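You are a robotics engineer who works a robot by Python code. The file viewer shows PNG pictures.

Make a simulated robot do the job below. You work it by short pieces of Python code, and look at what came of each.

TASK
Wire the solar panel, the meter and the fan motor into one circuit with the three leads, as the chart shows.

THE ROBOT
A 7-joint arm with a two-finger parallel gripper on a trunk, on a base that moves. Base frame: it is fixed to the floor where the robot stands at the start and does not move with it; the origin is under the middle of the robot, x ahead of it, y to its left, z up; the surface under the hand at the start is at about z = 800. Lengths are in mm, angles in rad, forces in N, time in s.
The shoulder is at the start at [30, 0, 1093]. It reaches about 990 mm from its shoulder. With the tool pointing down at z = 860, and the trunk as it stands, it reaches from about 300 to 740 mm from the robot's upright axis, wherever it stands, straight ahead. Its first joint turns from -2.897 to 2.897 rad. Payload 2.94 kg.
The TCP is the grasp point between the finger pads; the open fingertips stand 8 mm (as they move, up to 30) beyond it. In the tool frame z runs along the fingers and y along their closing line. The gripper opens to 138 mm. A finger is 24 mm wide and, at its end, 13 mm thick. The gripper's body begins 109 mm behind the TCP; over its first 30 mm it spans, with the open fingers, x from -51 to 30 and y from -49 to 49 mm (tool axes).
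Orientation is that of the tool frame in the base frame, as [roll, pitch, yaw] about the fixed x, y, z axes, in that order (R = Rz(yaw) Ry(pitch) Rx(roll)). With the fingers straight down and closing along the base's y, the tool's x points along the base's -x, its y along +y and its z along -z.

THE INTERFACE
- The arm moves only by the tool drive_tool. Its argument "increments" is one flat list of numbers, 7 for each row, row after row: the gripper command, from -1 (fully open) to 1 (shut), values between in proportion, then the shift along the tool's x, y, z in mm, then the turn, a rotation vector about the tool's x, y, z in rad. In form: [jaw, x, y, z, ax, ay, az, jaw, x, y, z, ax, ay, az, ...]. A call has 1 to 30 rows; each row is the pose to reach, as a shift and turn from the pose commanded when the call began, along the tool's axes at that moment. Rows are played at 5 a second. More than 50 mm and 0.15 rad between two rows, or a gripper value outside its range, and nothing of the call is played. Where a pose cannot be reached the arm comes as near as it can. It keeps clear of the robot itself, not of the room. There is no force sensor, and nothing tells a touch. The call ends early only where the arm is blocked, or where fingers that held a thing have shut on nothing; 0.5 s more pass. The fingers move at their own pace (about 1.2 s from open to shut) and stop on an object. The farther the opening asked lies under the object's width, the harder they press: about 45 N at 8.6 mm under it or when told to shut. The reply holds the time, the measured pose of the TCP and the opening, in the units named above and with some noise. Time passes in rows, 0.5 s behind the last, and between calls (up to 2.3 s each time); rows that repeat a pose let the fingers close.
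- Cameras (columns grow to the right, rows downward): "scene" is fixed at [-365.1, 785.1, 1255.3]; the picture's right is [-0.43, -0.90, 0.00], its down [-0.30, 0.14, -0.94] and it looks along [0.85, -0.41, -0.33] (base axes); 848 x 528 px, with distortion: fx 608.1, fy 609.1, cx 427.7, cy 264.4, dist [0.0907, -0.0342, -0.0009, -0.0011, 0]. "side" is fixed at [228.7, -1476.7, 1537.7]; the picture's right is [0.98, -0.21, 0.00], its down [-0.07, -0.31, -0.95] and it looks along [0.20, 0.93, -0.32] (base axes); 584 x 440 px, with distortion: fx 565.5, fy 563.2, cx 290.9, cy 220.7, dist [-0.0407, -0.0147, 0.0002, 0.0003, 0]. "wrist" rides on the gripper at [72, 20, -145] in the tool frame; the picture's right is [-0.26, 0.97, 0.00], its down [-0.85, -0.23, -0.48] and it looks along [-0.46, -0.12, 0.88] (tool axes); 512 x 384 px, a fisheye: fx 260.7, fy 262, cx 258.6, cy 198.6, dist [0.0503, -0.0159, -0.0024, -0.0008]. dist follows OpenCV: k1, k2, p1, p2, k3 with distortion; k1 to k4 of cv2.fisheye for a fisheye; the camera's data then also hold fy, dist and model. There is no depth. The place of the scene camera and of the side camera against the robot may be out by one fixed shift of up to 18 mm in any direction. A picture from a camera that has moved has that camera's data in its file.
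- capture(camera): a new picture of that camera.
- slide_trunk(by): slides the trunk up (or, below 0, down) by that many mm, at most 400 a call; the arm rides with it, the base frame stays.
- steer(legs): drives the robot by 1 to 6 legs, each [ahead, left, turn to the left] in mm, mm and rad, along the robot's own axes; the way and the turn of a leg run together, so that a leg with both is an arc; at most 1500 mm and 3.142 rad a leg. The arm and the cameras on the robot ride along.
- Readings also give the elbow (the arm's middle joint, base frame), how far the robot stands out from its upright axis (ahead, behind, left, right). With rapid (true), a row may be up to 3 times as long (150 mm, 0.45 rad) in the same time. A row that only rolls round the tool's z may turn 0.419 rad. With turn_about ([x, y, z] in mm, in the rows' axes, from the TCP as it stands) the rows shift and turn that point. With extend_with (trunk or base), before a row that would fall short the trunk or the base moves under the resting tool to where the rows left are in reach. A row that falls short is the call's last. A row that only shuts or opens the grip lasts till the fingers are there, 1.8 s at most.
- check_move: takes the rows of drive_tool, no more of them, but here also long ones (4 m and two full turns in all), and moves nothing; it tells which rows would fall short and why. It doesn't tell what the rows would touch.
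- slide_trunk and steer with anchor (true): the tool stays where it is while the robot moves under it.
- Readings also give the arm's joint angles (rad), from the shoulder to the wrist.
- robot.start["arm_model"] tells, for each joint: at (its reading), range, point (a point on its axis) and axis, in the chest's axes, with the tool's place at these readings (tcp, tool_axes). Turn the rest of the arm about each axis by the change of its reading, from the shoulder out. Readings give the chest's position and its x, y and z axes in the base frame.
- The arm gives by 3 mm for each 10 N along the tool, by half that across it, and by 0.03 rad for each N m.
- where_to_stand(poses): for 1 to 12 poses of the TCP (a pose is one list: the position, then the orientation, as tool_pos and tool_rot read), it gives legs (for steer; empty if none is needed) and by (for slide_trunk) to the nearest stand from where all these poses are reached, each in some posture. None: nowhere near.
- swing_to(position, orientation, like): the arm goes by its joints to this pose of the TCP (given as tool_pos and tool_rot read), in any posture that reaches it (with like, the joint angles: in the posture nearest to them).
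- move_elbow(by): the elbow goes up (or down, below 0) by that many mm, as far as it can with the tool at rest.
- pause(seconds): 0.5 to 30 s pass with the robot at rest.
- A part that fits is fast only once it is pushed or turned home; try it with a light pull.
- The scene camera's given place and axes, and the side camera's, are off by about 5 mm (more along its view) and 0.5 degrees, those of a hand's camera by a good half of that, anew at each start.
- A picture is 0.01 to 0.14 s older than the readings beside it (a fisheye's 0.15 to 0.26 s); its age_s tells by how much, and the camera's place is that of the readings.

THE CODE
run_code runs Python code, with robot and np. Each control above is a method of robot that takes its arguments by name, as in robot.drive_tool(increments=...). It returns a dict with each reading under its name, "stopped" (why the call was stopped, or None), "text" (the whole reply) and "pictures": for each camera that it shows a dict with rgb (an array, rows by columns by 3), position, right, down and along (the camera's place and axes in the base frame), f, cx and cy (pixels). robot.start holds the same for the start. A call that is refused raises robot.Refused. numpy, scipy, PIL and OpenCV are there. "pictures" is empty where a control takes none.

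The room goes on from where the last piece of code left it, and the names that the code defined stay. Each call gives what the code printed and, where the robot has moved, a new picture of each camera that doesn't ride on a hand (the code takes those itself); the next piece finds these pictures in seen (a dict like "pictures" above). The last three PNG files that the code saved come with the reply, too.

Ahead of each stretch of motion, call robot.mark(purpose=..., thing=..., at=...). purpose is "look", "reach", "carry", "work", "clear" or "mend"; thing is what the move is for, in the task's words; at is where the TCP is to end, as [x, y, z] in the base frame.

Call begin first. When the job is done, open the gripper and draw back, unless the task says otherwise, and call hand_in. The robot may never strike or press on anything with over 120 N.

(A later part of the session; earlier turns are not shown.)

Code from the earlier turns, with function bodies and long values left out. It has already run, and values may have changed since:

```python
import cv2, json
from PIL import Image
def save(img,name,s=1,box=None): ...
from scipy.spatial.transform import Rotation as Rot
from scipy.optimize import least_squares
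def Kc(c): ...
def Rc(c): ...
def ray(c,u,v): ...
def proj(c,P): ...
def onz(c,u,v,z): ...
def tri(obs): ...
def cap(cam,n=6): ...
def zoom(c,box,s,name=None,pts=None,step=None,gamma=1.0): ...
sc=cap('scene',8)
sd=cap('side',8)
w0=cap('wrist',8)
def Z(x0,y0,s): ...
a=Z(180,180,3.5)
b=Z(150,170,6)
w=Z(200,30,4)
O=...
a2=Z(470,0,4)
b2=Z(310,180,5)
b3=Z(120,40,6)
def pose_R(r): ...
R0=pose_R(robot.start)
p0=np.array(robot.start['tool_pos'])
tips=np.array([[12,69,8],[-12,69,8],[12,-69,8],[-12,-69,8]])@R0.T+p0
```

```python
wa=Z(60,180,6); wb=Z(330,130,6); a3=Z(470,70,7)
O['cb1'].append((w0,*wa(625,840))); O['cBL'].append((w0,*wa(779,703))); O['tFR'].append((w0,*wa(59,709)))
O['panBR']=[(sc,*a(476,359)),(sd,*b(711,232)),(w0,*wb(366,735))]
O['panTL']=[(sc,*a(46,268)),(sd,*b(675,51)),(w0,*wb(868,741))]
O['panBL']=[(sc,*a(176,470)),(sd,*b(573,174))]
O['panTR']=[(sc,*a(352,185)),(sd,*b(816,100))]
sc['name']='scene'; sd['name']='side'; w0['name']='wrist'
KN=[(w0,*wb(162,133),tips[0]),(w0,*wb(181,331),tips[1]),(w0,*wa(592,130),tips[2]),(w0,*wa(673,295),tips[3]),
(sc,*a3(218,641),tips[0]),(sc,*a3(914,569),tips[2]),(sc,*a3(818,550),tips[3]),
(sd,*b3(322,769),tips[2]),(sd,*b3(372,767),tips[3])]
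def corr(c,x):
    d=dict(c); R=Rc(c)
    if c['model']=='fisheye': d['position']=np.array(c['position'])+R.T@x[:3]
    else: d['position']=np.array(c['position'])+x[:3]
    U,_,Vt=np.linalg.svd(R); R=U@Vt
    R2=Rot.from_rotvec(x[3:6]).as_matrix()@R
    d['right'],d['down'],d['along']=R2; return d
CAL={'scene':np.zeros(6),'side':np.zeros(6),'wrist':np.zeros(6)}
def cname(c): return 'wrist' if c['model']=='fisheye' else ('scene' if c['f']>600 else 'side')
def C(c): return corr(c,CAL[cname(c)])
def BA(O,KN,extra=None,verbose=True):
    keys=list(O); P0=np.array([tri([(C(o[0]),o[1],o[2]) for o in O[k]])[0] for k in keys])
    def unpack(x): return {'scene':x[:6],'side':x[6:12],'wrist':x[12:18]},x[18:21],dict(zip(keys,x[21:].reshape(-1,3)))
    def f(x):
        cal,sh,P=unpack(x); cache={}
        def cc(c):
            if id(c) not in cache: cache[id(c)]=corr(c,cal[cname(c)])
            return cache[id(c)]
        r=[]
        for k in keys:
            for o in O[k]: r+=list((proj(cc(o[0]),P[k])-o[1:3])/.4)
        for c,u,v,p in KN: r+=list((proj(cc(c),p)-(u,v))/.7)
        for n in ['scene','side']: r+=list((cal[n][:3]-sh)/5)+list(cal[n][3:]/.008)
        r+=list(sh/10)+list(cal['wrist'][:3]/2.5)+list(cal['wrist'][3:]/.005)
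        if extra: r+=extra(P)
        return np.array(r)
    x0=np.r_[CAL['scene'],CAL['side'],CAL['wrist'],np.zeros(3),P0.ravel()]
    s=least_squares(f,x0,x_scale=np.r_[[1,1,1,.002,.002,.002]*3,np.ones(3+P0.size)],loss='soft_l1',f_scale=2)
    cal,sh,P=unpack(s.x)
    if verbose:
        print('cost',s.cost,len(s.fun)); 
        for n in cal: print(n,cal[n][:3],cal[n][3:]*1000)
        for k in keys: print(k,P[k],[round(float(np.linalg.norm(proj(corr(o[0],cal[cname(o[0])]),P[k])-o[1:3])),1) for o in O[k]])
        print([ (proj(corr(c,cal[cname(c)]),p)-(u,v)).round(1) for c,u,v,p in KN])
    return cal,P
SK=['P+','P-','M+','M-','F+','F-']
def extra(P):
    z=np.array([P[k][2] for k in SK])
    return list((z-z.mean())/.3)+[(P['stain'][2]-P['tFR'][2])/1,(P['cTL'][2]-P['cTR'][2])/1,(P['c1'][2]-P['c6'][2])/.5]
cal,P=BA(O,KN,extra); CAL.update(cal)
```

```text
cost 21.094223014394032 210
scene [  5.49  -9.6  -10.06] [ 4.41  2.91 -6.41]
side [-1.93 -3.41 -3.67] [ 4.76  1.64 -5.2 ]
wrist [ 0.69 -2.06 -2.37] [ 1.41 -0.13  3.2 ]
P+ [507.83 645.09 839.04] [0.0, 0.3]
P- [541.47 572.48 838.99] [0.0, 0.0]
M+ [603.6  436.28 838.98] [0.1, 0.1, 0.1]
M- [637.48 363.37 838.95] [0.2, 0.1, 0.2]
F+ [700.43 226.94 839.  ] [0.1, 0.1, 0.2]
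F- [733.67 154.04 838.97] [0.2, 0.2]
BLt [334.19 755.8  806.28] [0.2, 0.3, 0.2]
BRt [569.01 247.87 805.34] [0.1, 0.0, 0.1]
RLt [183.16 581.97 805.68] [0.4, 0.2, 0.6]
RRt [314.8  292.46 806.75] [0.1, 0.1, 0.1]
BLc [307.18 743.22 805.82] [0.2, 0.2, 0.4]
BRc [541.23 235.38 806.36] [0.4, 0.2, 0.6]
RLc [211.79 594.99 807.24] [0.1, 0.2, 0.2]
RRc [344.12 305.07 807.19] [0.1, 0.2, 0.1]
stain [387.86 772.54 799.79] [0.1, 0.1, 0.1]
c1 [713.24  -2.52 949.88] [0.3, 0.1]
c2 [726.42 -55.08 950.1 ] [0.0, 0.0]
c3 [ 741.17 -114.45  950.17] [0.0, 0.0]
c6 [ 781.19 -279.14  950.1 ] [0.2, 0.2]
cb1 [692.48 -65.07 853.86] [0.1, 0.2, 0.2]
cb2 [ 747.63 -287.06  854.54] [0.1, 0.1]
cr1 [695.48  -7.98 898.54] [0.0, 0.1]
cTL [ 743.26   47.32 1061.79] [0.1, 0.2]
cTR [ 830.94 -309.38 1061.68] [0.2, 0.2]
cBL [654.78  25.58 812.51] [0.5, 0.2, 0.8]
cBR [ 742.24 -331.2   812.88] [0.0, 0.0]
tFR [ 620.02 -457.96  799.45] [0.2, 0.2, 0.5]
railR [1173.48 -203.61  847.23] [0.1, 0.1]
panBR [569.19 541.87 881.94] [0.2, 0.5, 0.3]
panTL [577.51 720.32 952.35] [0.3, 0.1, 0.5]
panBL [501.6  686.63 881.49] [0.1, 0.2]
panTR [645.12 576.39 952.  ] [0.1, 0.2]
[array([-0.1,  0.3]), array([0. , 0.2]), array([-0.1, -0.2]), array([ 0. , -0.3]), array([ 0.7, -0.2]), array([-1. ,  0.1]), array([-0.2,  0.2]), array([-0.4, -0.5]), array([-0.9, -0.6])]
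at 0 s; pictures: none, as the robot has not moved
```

```python
d=P['P+']-P['F-']; tl=np.array([d[0],d[1],0])/np.hypot(d[0],d[1]); nn=np.array([tl[1],-tl[0],0]); up=np.array([0,0,1.])
TH=np.arctan2(nn[1],nn[0]); print(nn,np.degrees(TH))
TR=np.array([nn,tl,up]).T
def T(p): return TR.T@np.array(p,float)
def W(q): return TR@np.array(q,float)
for k in P: print(k,T(P[k]))
def ortho(c,z,srange,trange,res,name=None,grid=50):
    s=np.arange(srange[1],srange[0],-res); t=np.arange(trange[1],trange[0],-res)
    S,Tt=np.meshgrid(s,t,indexing='ij'); Q=np.stack([S,Tt,np.full_like(S,z)],-1).reshape(-1,3)@TR.T
    uv=proj(C(c),Q).reshape(len(s),len(t),2).astype(np.float32)
    im=cv2.remap(c['rgb'],uv[...,0],uv[...,1],cv2.INTER_CUBIC)
    for g in range(int(np.ceil(trange[0]/grid))*grid,int(trange[1]),grid):
        X=int(round((trange[1]-g)/res)); cv2.line(im,(X,0),(X,8),(0,0,255),1); cv2.putText(im,str(g),(X-12,20),0,.35,(0,0,255),1)
    for g in range(int(np.ceil(srange[0]/grid))*grid,int(srange[1]),grid):
        Y=int(round((srange[1]-g)/res)); cv2.line(im,(0,Y),(8,Y),(0,0,255),1); cv2.putText(im,str(g),(10,Y+4),0,.35,(0,0,255),1)
    if name: Image.fromarray(im).save(name)
    return im
ortho(sc,805,(330,1020),(-700,650),1.,'a.png');ortho(sd,805,(330,1020),(-700,650),1.,'b.png');ortho(w0,805,(330,1020),(-700,650),1.,'w.png')
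print(T(onz(C(sc),488.5,244.6,806)),T(onz(C(sc),482.5,243.3,806)),T(onz(C(sd),431.5,299,806)),T(onz(C(sd),435.5,297.8,806)),T(onz(C(sd),443.5,295.5,806)))
```

```text
[0.91 0.42 0.  ] 24.698547703145493
P+ [730.92 373.88 839.04]
P- [731.14 293.86 838.99]
M+ [730.68 144.16 838.98]
M- [730.99  63.76 838.95]
F+ [731.18 -86.49 839.  ]
F- [ 730.92 -166.61  838.97]
BLt [619.42 547.01 806.28]
BRt [620.53 -12.56 805.34]
RLt [409.57 452.2  805.68]
RRt [408.21 134.16 806.75]
BLc [589.63 546.87 805.82]
BRc [590.07 -12.3  806.36]
RLc [441.03 452.07 807.24]
RRc [440.11 133.37 807.19]
stain [675.18 539.8  799.79]
c1 [ 646.94 -300.32  949.88]
c2 [ 636.95 -353.57  950.1 ]
c3 [ 625.54 -413.67  950.17]
c6 [ 593.09 -580.02  950.1 ]
cb1 [ 601.94 -348.46  853.86]
cb2 [ 559.29 -573.19  854.54]
cr1 [ 628.52 -297.86  898.54]
cTL [ 695.04 -267.57 1061.79]
cTR [ 625.66 -628.28 1061.68]
cBL [ 605.57 -250.36  812.51]
cBR [ 535.95 -611.04  812.88]
tFR [ 371.94 -675.14  799.45]
railR [ 981.05 -675.32  847.23]
panBR [743.54 254.47 881.94]
panTL [825.66 413.12 952.35]
panBL [742.62 414.22 881.49]
panTR [826.94 254.1  952.  ]
[ 770.21 -290.45  806.  ] [ 787.15 -289.99  806.  ] [ 757.99 -531.4   806.  ] [ 772.79 -533.44  806.  ] [ 802.29 -537.98  806.  ]
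at 0 s; pictures: a.png, b.png, w.png
```

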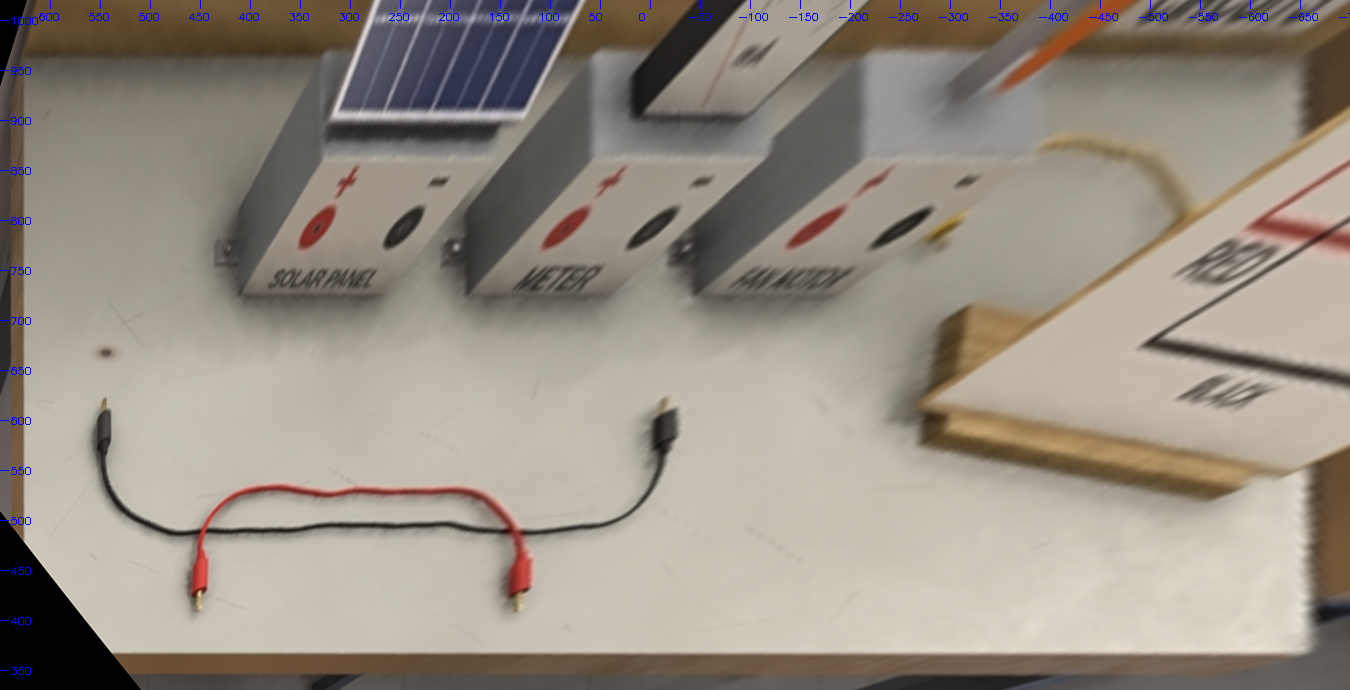

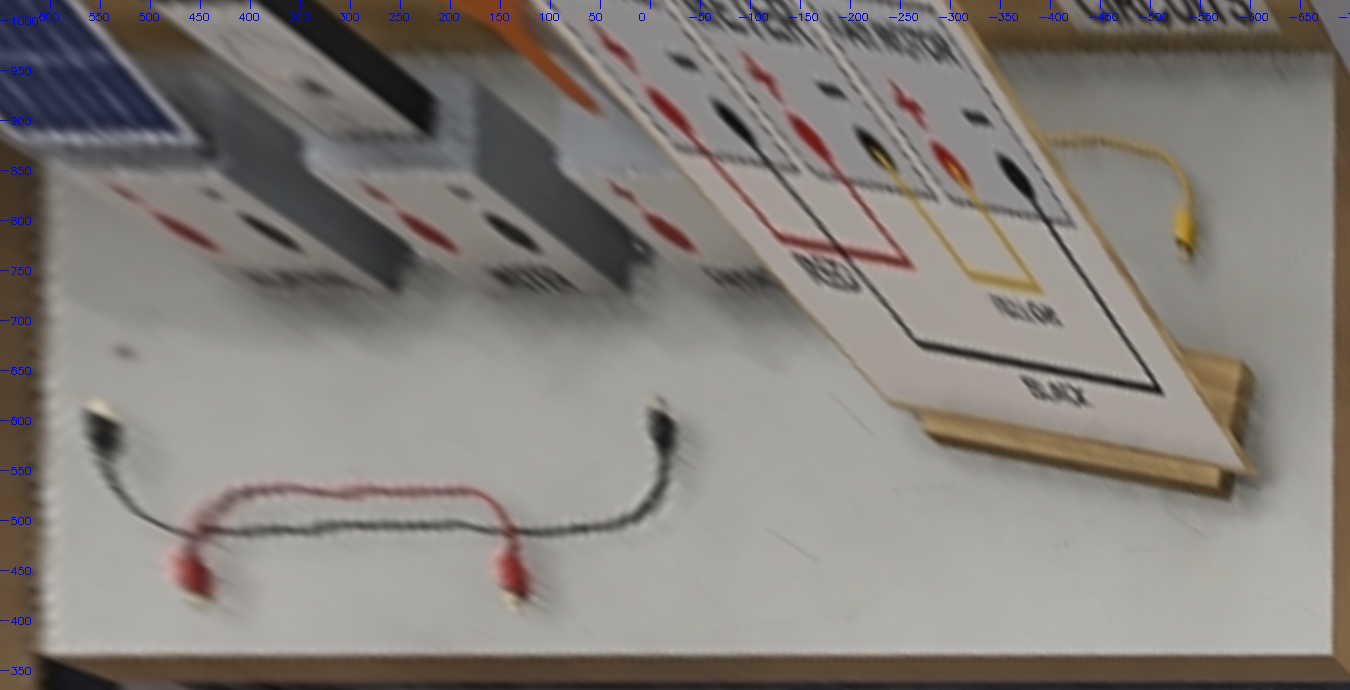

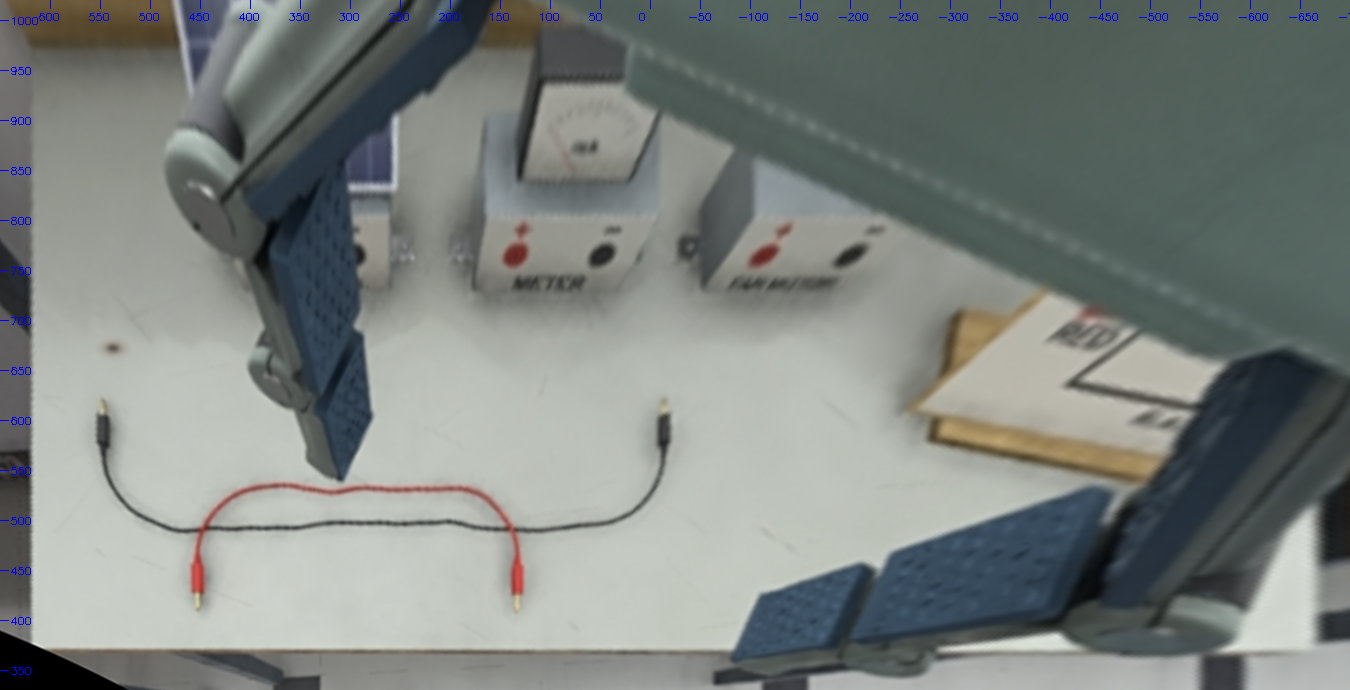

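```python
def Rt(head,tilt=0.):
    # tool pointing down, -x_tool along heading (deg, table frame); tilt>0: fingers lean toward heading
    h=TH+np.radians(head); f=np.array([np.cos(h),np.sin(h),0]); l=np.array([-np.sin(h),np.cos(h),0]); a=np.radians(tilt)
    z=-up*np.cos(a)+f*np.sin(a); x=np.cross(l,z); return np.array([x,l,z]).T
def pose(q,head,tilt=0): return list(W(q))+list(Rot.from_matrix(Rt(head,tilt)).as_euler('xyz'))
red=[pose((443,452,831),180),pose((714,374,864),0),pose((443,133,831),180),pose((714,144,864),0)]
blk=[pose((588,547,831),0),pose((714,294,864),0),pose((588,-12,831),0),pose((714,-166,864),0)]
yel=[pose((803,-292,831),180),pose((714,64,864),0),pose((714,-86,864),0)]
for n,ps in [('red',red),('red+bl',red+blk[:2]),('red+blk',red+blk),('yel',yel),('bR+yel',blk[2:]+yel),('all',red+blk+yel)]:
    r=robot.where_to_stand(poses=ps); print(n,r['text'] if r else r)
zoom(sd,(0,0,240,440),3,'a.png'); zoom(w0,(0,0,260,200),4,'w.png'); zoom(sc,(640,200,848,528),3,'b.png')
print('fan hub',T(tri([(C(sc),*a(953,95)),(C(sd),*b(1122,297))])[0]),'blade',T(tri([(C(sc),*a(947,165)),(C(sd),*b(1114,374))])[0]))
print('meter TL',T(tri([(C(sc),*a(613,186)),(C(sd),*b(826,180))])[0]),'TR',T(tri([(C(sc),*a(740,149)),(C(sd),*b(919,211))])[0]))
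print('box top',T(tri([(C(sc),*a(615,341)),(C(sd),*b(768,277))])[0]),T(tri([(C(sc),*a(809,265)),(C(sd),*b(912,346))])[0]))
```

```text
red legs: [[75.0, 225.0, 0.0]]
by: 100.0
red+bl legs: [[75.0, 225.0, 0.0]]
by: 100.0
red+blk legs: [[75.0, 225.0, 0.0]]
by: 100.0
yel legs: [[225.0, -75.0, 0.0]]
by: 0.0
bR+yel legs: [[225.0, -75.0, 0.0]]
by: 0.0
all legs: [[225.0, 150.0, 0.0], [0.0, 0.0, 0.524]]
by: -200.0
fan hub [ 754.27 -125.61  934.75] blade [ 754.25 -121.31  890.59]
meter TL [757.23 148.29 938.59] TR [756.56  56.65 939.76]
box top [732.13 176.4  871.79] [731.52  29.84 870.6 ]
at 0 s; pictures: scene, side, a.png, w.png, b.png
```

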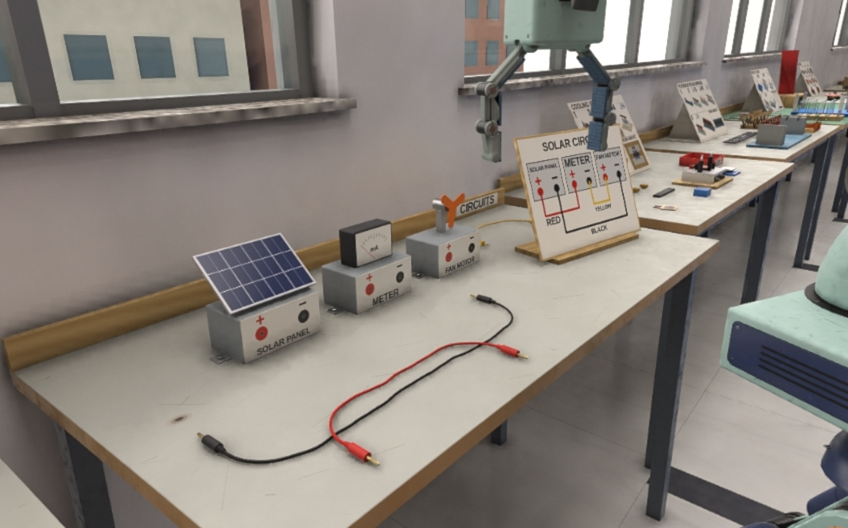

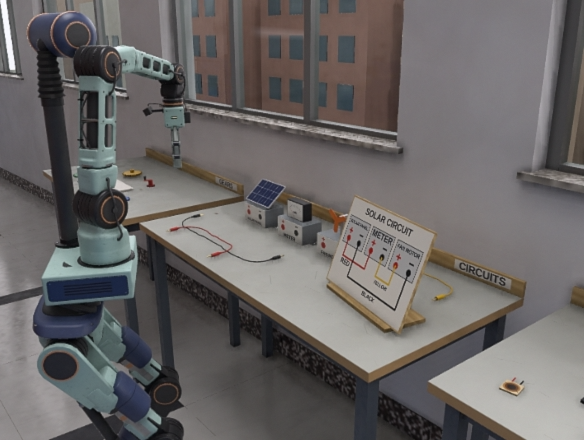

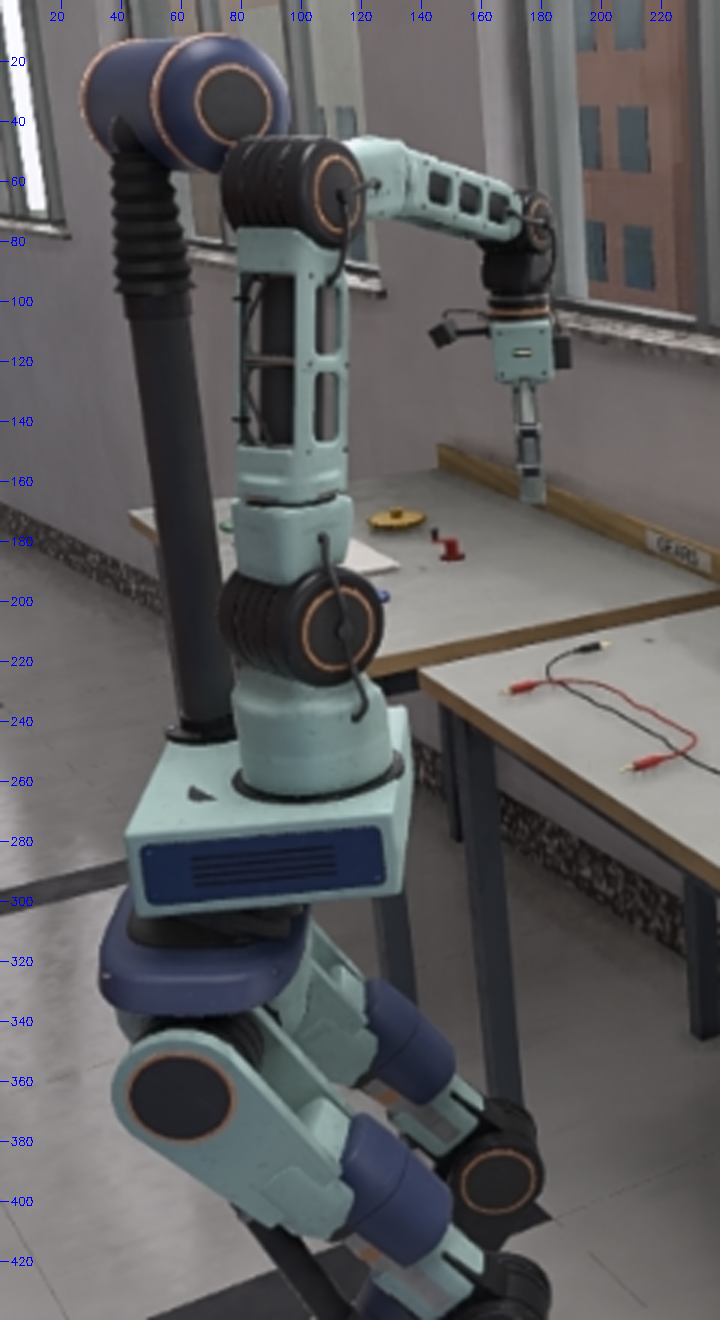

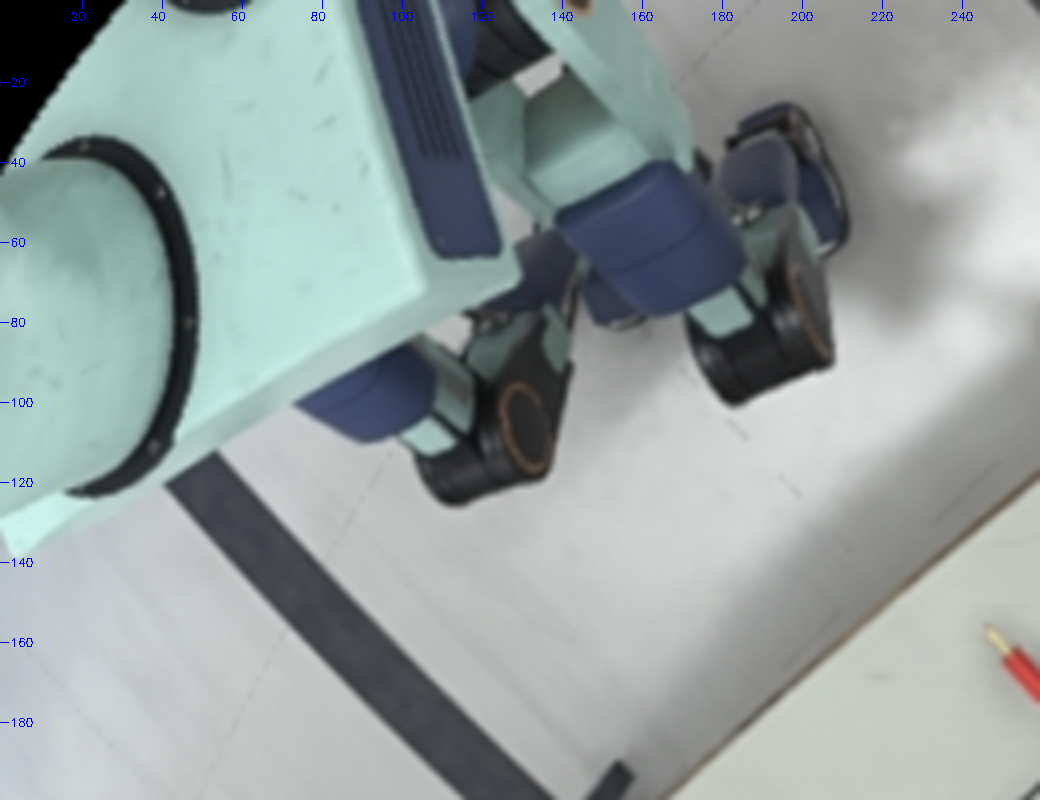

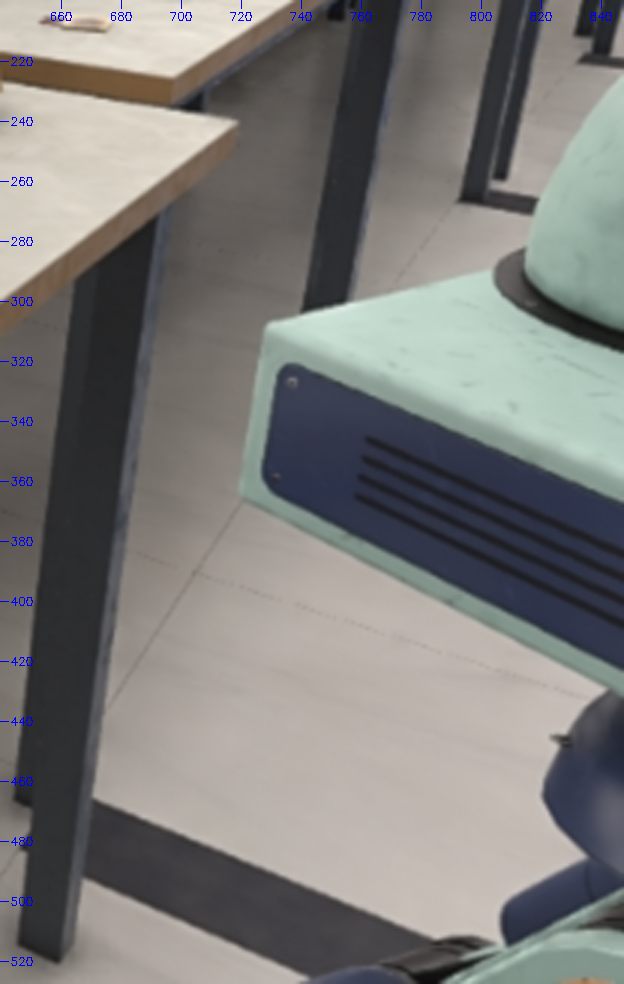

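```python
s3=Z(0,0,3); w4=Z(0,0,4); c3=Z(640,200,3)
def f(x):
    X,Zz,yi,yo=x
    return np.r_[proj(C(w0),[X,yo,Zz])-w4(810,305),proj(C(sd),[X,yi,Zz])-s3(497,1181),proj(C(w0),[X,-yi,Zz])-w4(527,428),(proj(C(sd),[X,-yo,Zz])-s3(505,1325))*.3]
s=least_squares(f,[230,350,80,180]); print('knee',s.x,s.fun)
print('trunk FL top',tri([(C(w0),*w4(425,292)),(C(sc),*c3(268,323)),(C(sd),*s3(407,707))]))
print('trunk FL bot',tri([(C(w0),*w4(522,283)),(C(sc),*c3(242,497))]))
print('FR leg foot',T(onz(C(sc),*c3(60,962),0)),T(onz(C(sc),*c3(18,945),0)))
print('table FL',T(onz(C(sd),*s3(420,668),800)))
for X in (455,468,497):
    o,d=ray(C(sd),*s3(X,770)); o=T(o);d=T(d)
    print([ (o+d*(tt-o[1])/d[1]) for tt in (540,590)])
# foot
print('foot',onz(C(w0),*w4(848,215),20),onz(C(w0),*w4(795,105),20))
AM=robot.start['arm_model']
def fk(q):
    R=np.eye(3);p=np.zeros(3);pts=[]
    for i in range(7):
        ax=np.array(AM['axis'][i]);pt=np.array(AM['point'][i]); pts.append(R@pt+p)
        Ri=Rot.from_rotvec(ax/np.linalg.norm(ax)*(q[i]-AM['at'][i])).as_matrix()
        p=R@(pt-Ri@pt)+p; R=R@Ri
    return R@np.array(AM['tcp'])+p,R@np.array(AM['tool_axes']).T,np.array(pts)
lo,hi=np.array(AM['range']).T
def ik(stand,q,head,q0,tilt=0,cz=1092):
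    tgt=np.array(q,float)-[stand[0],stand[1],cz]; Rg=TR.T@Rt(head,tilt)
    def f(x):
        p,R,_=fk(x); return np.r_[p-tgt,300*Rot.from_matrix(R.T@Rg).as_rotvec(),3*x[2]]
    s=least_squares(f,np.clip(q0,lo+.01,hi-.01),bounds=(lo,hi)); return s.x,np.linalg.norm(s.fun[:6]),fk(s.x)[2]+[stand[0],stand[1],cz]
for q,h in [((443,452,831),180),((714,374,864),0),((443,133,831),-180),((714,144,864),0),((588,547,831),0),((714,294,864),0),((588,-12,831),0),((714,-166,864),0)]:
    x,e,_=ik((100,260),q,h,[0,.5,0,1.5,0,1,-np.radians(h)*.8]); print(q,x,round(e,1))
for q,h in [((588,-12,831),0),((714,-166,864),0),((803,-292,831),-180),((714,64,864),0)]:
    x,e,pts=ik((190,-40),q,h,[0,.5,0,1.5,0,1,-np.radians(h)*.8]); print(q,x,round(e,1),pts[3],pts[5])
```

```text
knee [145.91 436.68  83.22 179.8 ] [ 0.22  2.37 -0.76 -0.87  0.05 -1.48 -0.83  2.3 ]
trunk FL top (array([100.11, 163.5 , 947.05]), array([1.27, 1.61, 0.87]))
trunk FL bot (array([ 99.65, 162.26, 869.9 ]), array([1.36, 1.36]))
FR leg foot [ 399.2  -613.08    0.  ] [ 436.25 -609.16    0.  ]
table FL [375.11 624.66 800.  ]
[array([376.74, 540.  , 680.36]), array([396.67, 590.  , 658.8 ])]
[array([394.69, 540.  , 675.82]), array([415.07, 590.  , 654.14])]
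[array([435.39, 540.  , 665.53]), array([456.8 , 590.  , 643.59])]
foot [ 39.96 167.73  20.  ] [-104.36  146.57   20.  ]
(443, 452, 831) [-0.55  0.44  0.    2.25 -0.    0.45 -2.59] 0.0
(714, 374, 864) [-0.19  0.83  0.    1.35 -0.    0.96  0.19] 0.0
(443, 133, 831) [ 0.39  0.39 -0.    2.35 -0.    0.4   2.76] 0.0
(714, 144, 864) [ 0.2   0.83 -0.    1.35 -0.    0.96 -0.2 ] 0.0
(588, 547, 831) [-0.56  0.76  0.    1.61 -0.    0.77  0.56] 0.0
(714, 294, 864) [-0.06  0.81  0.    1.4  -0.    0.93  0.06] 0.0
(588, -12, 831) [ 0.54  0.74 -0.    1.65 -0.    0.75 -0.54] 0.0
(714, -166, 864) [ 0.63  1.41 -0.01  0.19  0.01  1.52 -0.63] 8.0
(588, -12, 831) [-0.08  0.44  0.    2.25 -0.    0.45  0.08] 0.0 [ 404.47  -25.92 1402.76] [ 587.95  -11.99 1103.  ]
(714, -166, 864) [ 0.25  0.63 -0.    1.73 -0.    0.78 -0.25] 0.0 [ 452.96  -99.38 1362.19] [ 713.95 -165.99 1136.  ]
(803, -292, 831) [ 0.41  0.99 -0.    1.14 -0.    1.01  2.73] 0.0 [ 514.09 -167.08 1259.82] [ 803.07 -292.03 1103.  ]
(714, 64, 864) [-0.21  0.62  0.    1.75 -0.    0.77  0.21] 0.0 [ 452.45    8.99 1364.7 ] [ 713.96   64.01 1136.  ]
at 0 s; pictures: none, as the robot has not moved
```

```python
r=robot.capture(camera='wrist'); print({k:v for k,v in r.items() if k!='pictures'})
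def leg_to(r,st,head=TH):
    x,y,h=r['robot x, y, heading']; d=W([st[0],st[1],0])[:2]-[x,y]; th=head-h
    a=h+th/2; k=np.sinc(th/2/np.pi)
    return [float((np.cos(a)*d[0]+np.sin(a)*d[1])/k),float((-np.sin(a)*d[0]+np.cos(a)*d[1])/k),float(th)]
leg=leg_to(robot.start,(110,270)); print(leg)
robot.mark(purpose='reach',thing='red lead, left plug',at=[float(v) for v in W((443,452,831))])
r=robot.steer(legs=[leg]); print(r['text']); last=r
print(T(r['tool_pos']),T(list(r['robot x, y, heading'][:2])+[0]))
```

```text
{'stopped': None, 'text': 'taken', 'taken': ''}
[50.29364241069114, 289.47179119237626, 0.43107097788077187]
t: 4.5
tool_pos: [62.3, 696.8, 1131.7]
tool_rot: [3.141, 0.0, -2.709]
opening: 137.9
joint angles: [-0.45, 0.042, 0.585, 1.772, -0.024, 1.335, 1.04]
elbow: [25.0, 349.4, 1451.6]
trunk travel left (down, up): [-313.0, 140.0]
robot x, y, heading: [-10.8, 291.2, 0.434]
stands out: [289.0, 283.0, 429.0, 283.0]
chest position: [-12.1, 292.6, 1093.4]
chest axes: [[0.9077, 0.4195, 0.0002], [-0.4195, 0.9077, -0.0001], [-0.0002, 0.0, 1.0]]
[ 347.75  607.02 1131.7 ] [111.86 269.07   0.  ]
at 4 s; pictures: scene, side
```

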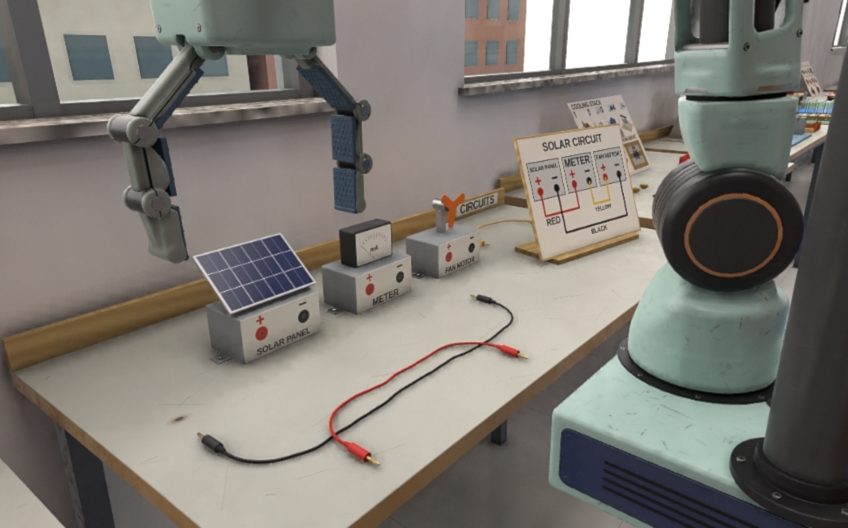

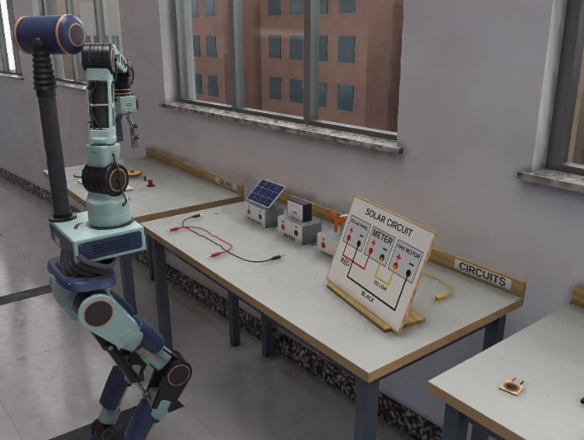

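```python
ps=[robot.capture(camera='wrist')['pictures']['wrist'] for i in range(3)]
for p in ps: print(p['position'],p['along']*1000)
w1=cap('wrist',8); sc1=cap('scene',6); r1=last
for c,r in [(w0,robot.start),(w1,r1)]:
    R=pose_R(r); print(R.T@(c['position']-r['tool_pos']),(Rc(c)@R)*100)
zoom(w1,(0,0,512,384),2.4,'w.png',pts=proj(C(w1),np.array(list(P.values()))))
TIP=np.array([[12,69,8],[-12,69,8],[12,-69,8],[-12,-69,8]])
tips1=TIP@pose_R(r1).T+r1['tool_pos']
zoom(sc1,(90,0,390,280),4,'a.png',pts=proj(C(sc1),tips1))
```

```text
[ -12.3  685.3 1274.9] [ 470.6   80.6 -878.7]
[ -12.3  685.3 1274.9] [ 470.6   80.6 -878.7]
[ -12.3  685.3 1274.9] [ 470.6   80.6 -878.7]
[  73.43   19.9  -144.41] [[-26.11  96.53  -0.15]
 [-84.87 -23.03 -47.62]
 [-45.99 -12.3   87.94]]
[  72.55   20.92 -143.19] [[-26.06  96.55   0.01]
 [-84.83 -22.88 -47.76]
 [-46.1  -12.46  87.86]]
at 4 s; pictures: w.png, a.png
```

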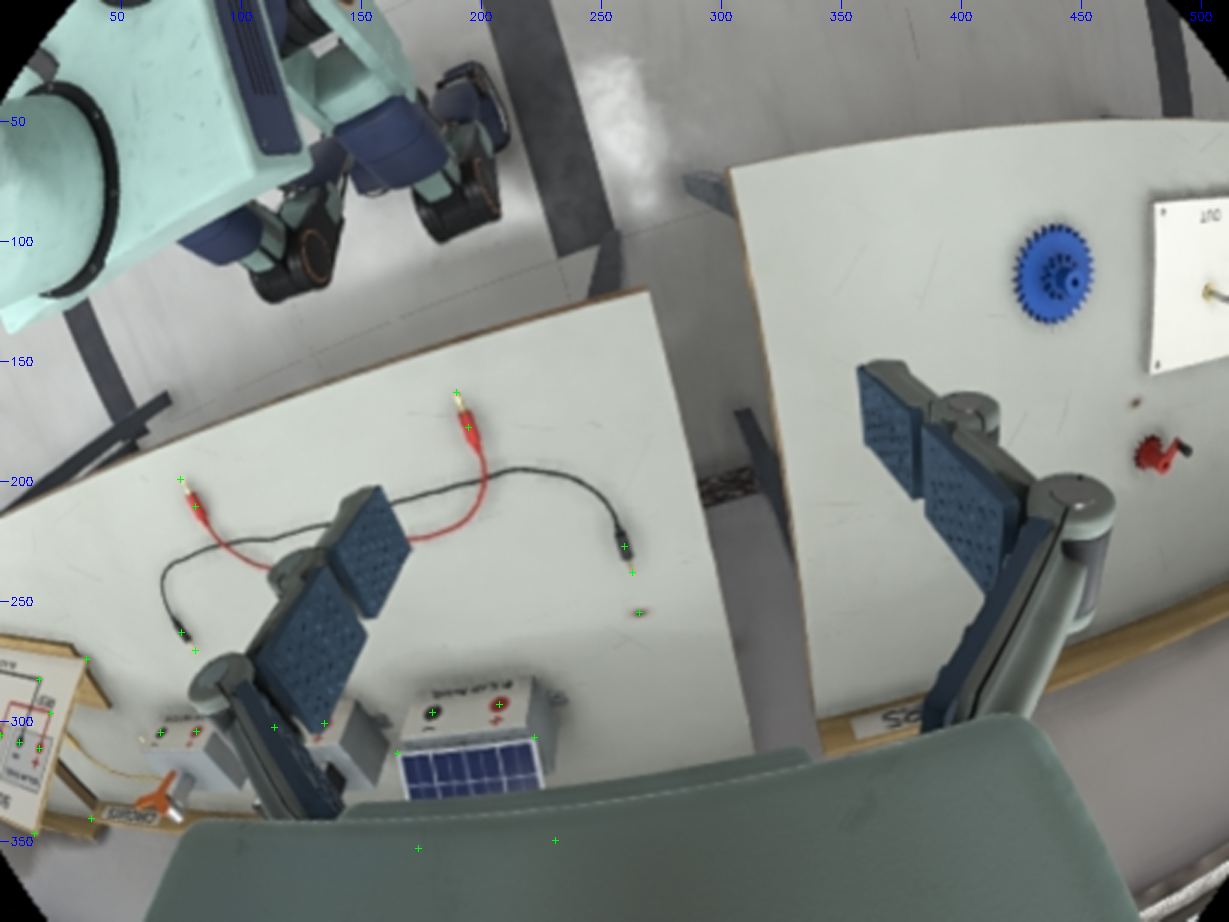

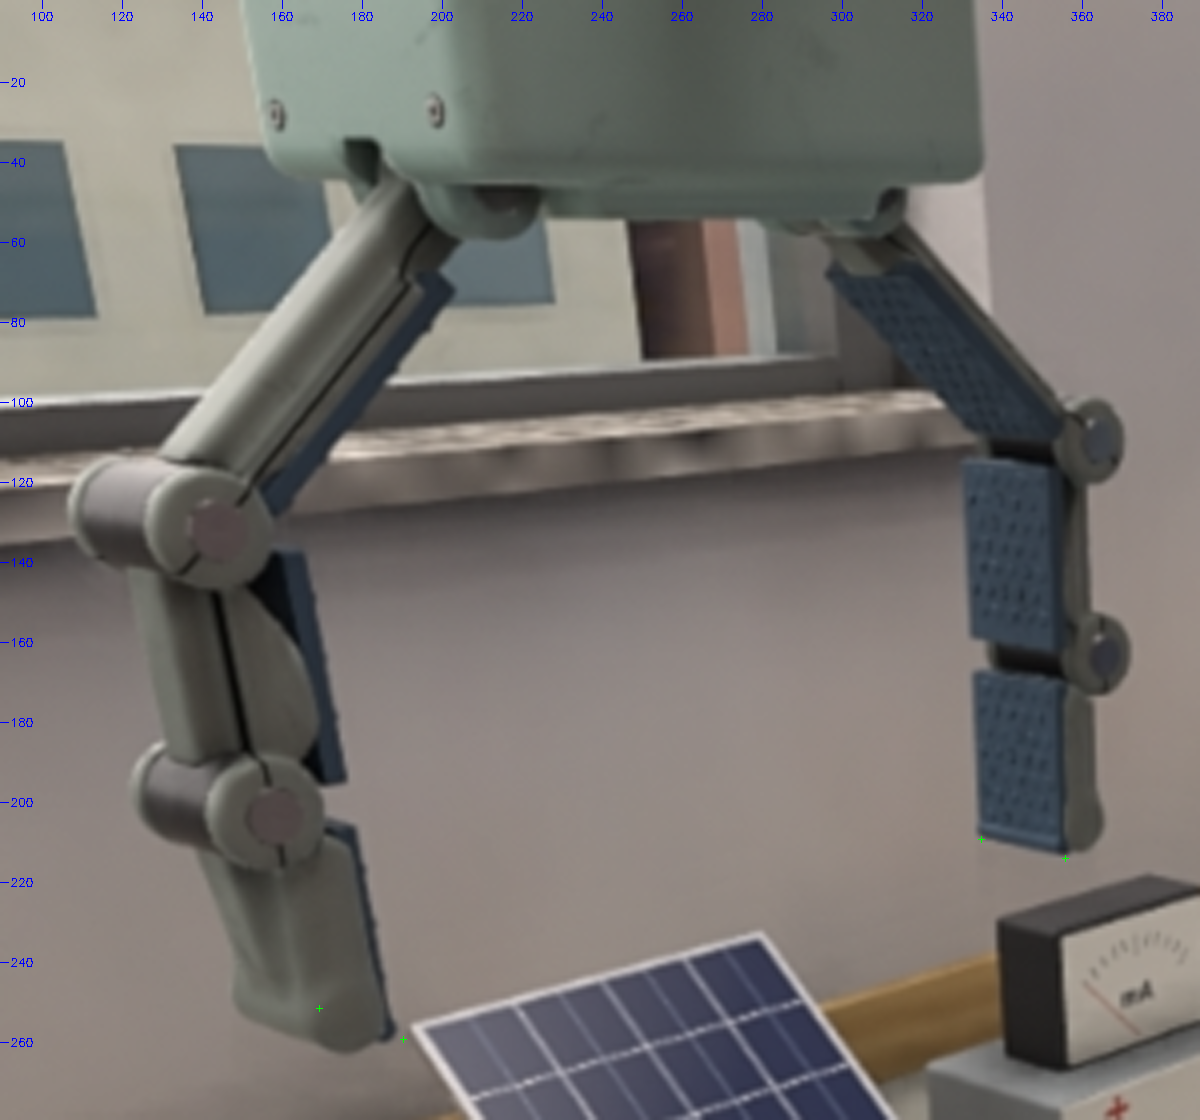

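```python
from scipy.interpolate import PchipInterpolator
CMD={'p':np.array(r1['tool_pos'],float),'R':pose_R(r1)}
LOG=[]
def g_of(o): return float(np.clip(1-2*o/138.,-1,1))
def head_of(R): 
    v=T(-R[:,0]); return np.degrees(np.arctan2(v[1],v[0]))
def prof(n,ramp=.22):
    t=(np.arange(n)+.5)/n; v=np.minimum(1,np.minimum(t,1-t)/ramp); s=np.cumsum(v); return s/s[-1]
def plan(wps,h0=None,o0=None,v=35.,wmax=.14,nmin=3,ramp=.22):
    # wps: list of (s,t,z,heading,opening); smooth path from the commanded pose
    q0=T(CMD['p']); hh=head_of(CMD['R'])
    if h0 is not None: hh+=360*round((h0-hh)/360)
    E=Rot.from_matrix(Rt(hh).T@CMD['R']).as_rotvec()
    A=np.array([list(q0)+[hh,wps[0][4] if o0 is None else o0]]+[list(w_) for w_ in wps],float)
    cost=lambda D: np.maximum(np.linalg.norm(D[:,:3],axis=1)/v,np.abs(np.radians(D[:,3]))/wmax)
    u=np.r_[0,np.cumsum(cost(np.diff(A,axis=0))+1e-6)]
    F=PchipInterpolator(u,A); uu=np.linspace(0,u[-1],600); B=F(uu); L=np.r_[0,np.cumsum(cost(np.diff(B,axis=0))+1e-9)]
    n=max(nmin,int(np.ceil(L[-1]/(1-ramp)))); pr=prof(n,ramp)
    Q=F(np.interp(pr*L[-1],L,uu))
    return [(W(q[:3]),Rt(q[3])@Rot.from_rotvec(E*(1-s_)).as_matrix(),g_of(q[4])) for q,s_ in zip(Q,pr)]
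def rows_of(ps):
    out=[]
    for p,R,g in ps: out+=[g]+list(CMD['R'].T@(p-CMD['p']))+list(Rot.from_matrix(CMD['R'].T@R).as_rotvec())
    return [float(x) for x in out]
def check(ps): print(len(ps),robot.check_move(increments=rows_of(ps[:30] if len(ps)<=30 else [ps[i] for i in np.linspace(0,len(ps)-1,30).round().astype(int)]))['text'])
def run(ps):
    global last
    k=int(np.ceil(len(ps)/30))
    for ch in np.array_split(np.arange(len(ps)),k):
        part=[ps[i] for i in ch]; r=robot.drive_tool(increments=rows_of(part)); last=r
        CMD['p'],CMD['R']=part[-1][0].copy(),part[-1][1].copy()
        e=T(np.array(r['tool_pos'])-CMD['p']); er=T(Rot.from_matrix(pose_R(r)@CMD['R'].T).as_rotvec())*1000
        LOG.append((T(CMD['p']),e,er))
        print('t',r['t'],'cmd',T(CMD['p']),'err',e,'rot mrad',er,'open',r['opening'],'q',r['joint angles'],'chest z',r['chest position'][2],'stopped',r['stopped'])
        if r['stopped']: print(r['text']); break
    return r
def mark(pu,th,q): robot.mark(purpose=pu,thing=th,at=[round(float(x),1) for x in W(q[:3])])
ps=plan([(425,490,990,115,60),(443,452,875,180,40)],h0=0,o0=138)
check(ps)
```

```text
29 every row is in reach
at 4 s; pictures: scene, side
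```

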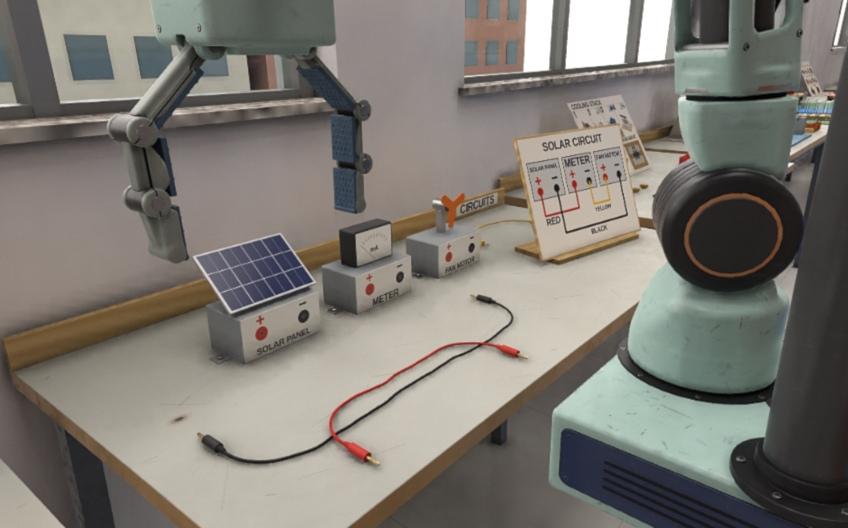

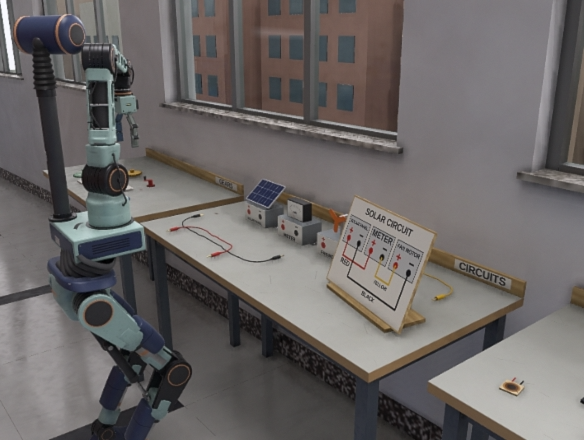

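```python
mark('reach','red lead, left plug',(443,452,831))
r2=run(ps)
w2=cap('wrist',6); sc2=cap('scene',6)
def camrel(c,r):
    R=pose_R(r); return R.T@(c['position']-r['tool_pos']),(Rc(c)@R)
print(camrel(w2,r2))
zoom(w2,(0,0,512,384),2.4,'w.png',pts=proj(C(w2),np.array(list(P.values()))))
def tipsat(r,z=30):
    o=r['opening']/2; return np.array([[12,o,z],[-12,o,z],[12,-o,z],[-12,-o,z]])@pose_R(r).T+r['tool_pos']
zoom(sc2,(300,350,420,480),8,'a.png',pts=proj(C(sc2),tipsat(r2)))
ortho(w2,806.5,(390,500),(400,500),.125,'b.png',grid=10);
```

```text
t 10.5 cmd [443. 452. 875.] err [0.47 1.04 1.  ] rot mrad [0.59 6.   1.93] open 40.3 q [-0.093, 0.342, 0.494, 2.281, -0.288, 0.581, -2.335] chest z 1093.4 stopped None
(array([  72.67,   19.36, -143.25]), array([[-0.26,  0.96, -0.  ],
       [-0.85, -0.23, -0.48],
       [-0.46, -0.12,  0.88]]))
at 11 s; pictures: scene, side, w.png, a.png, b.png
```

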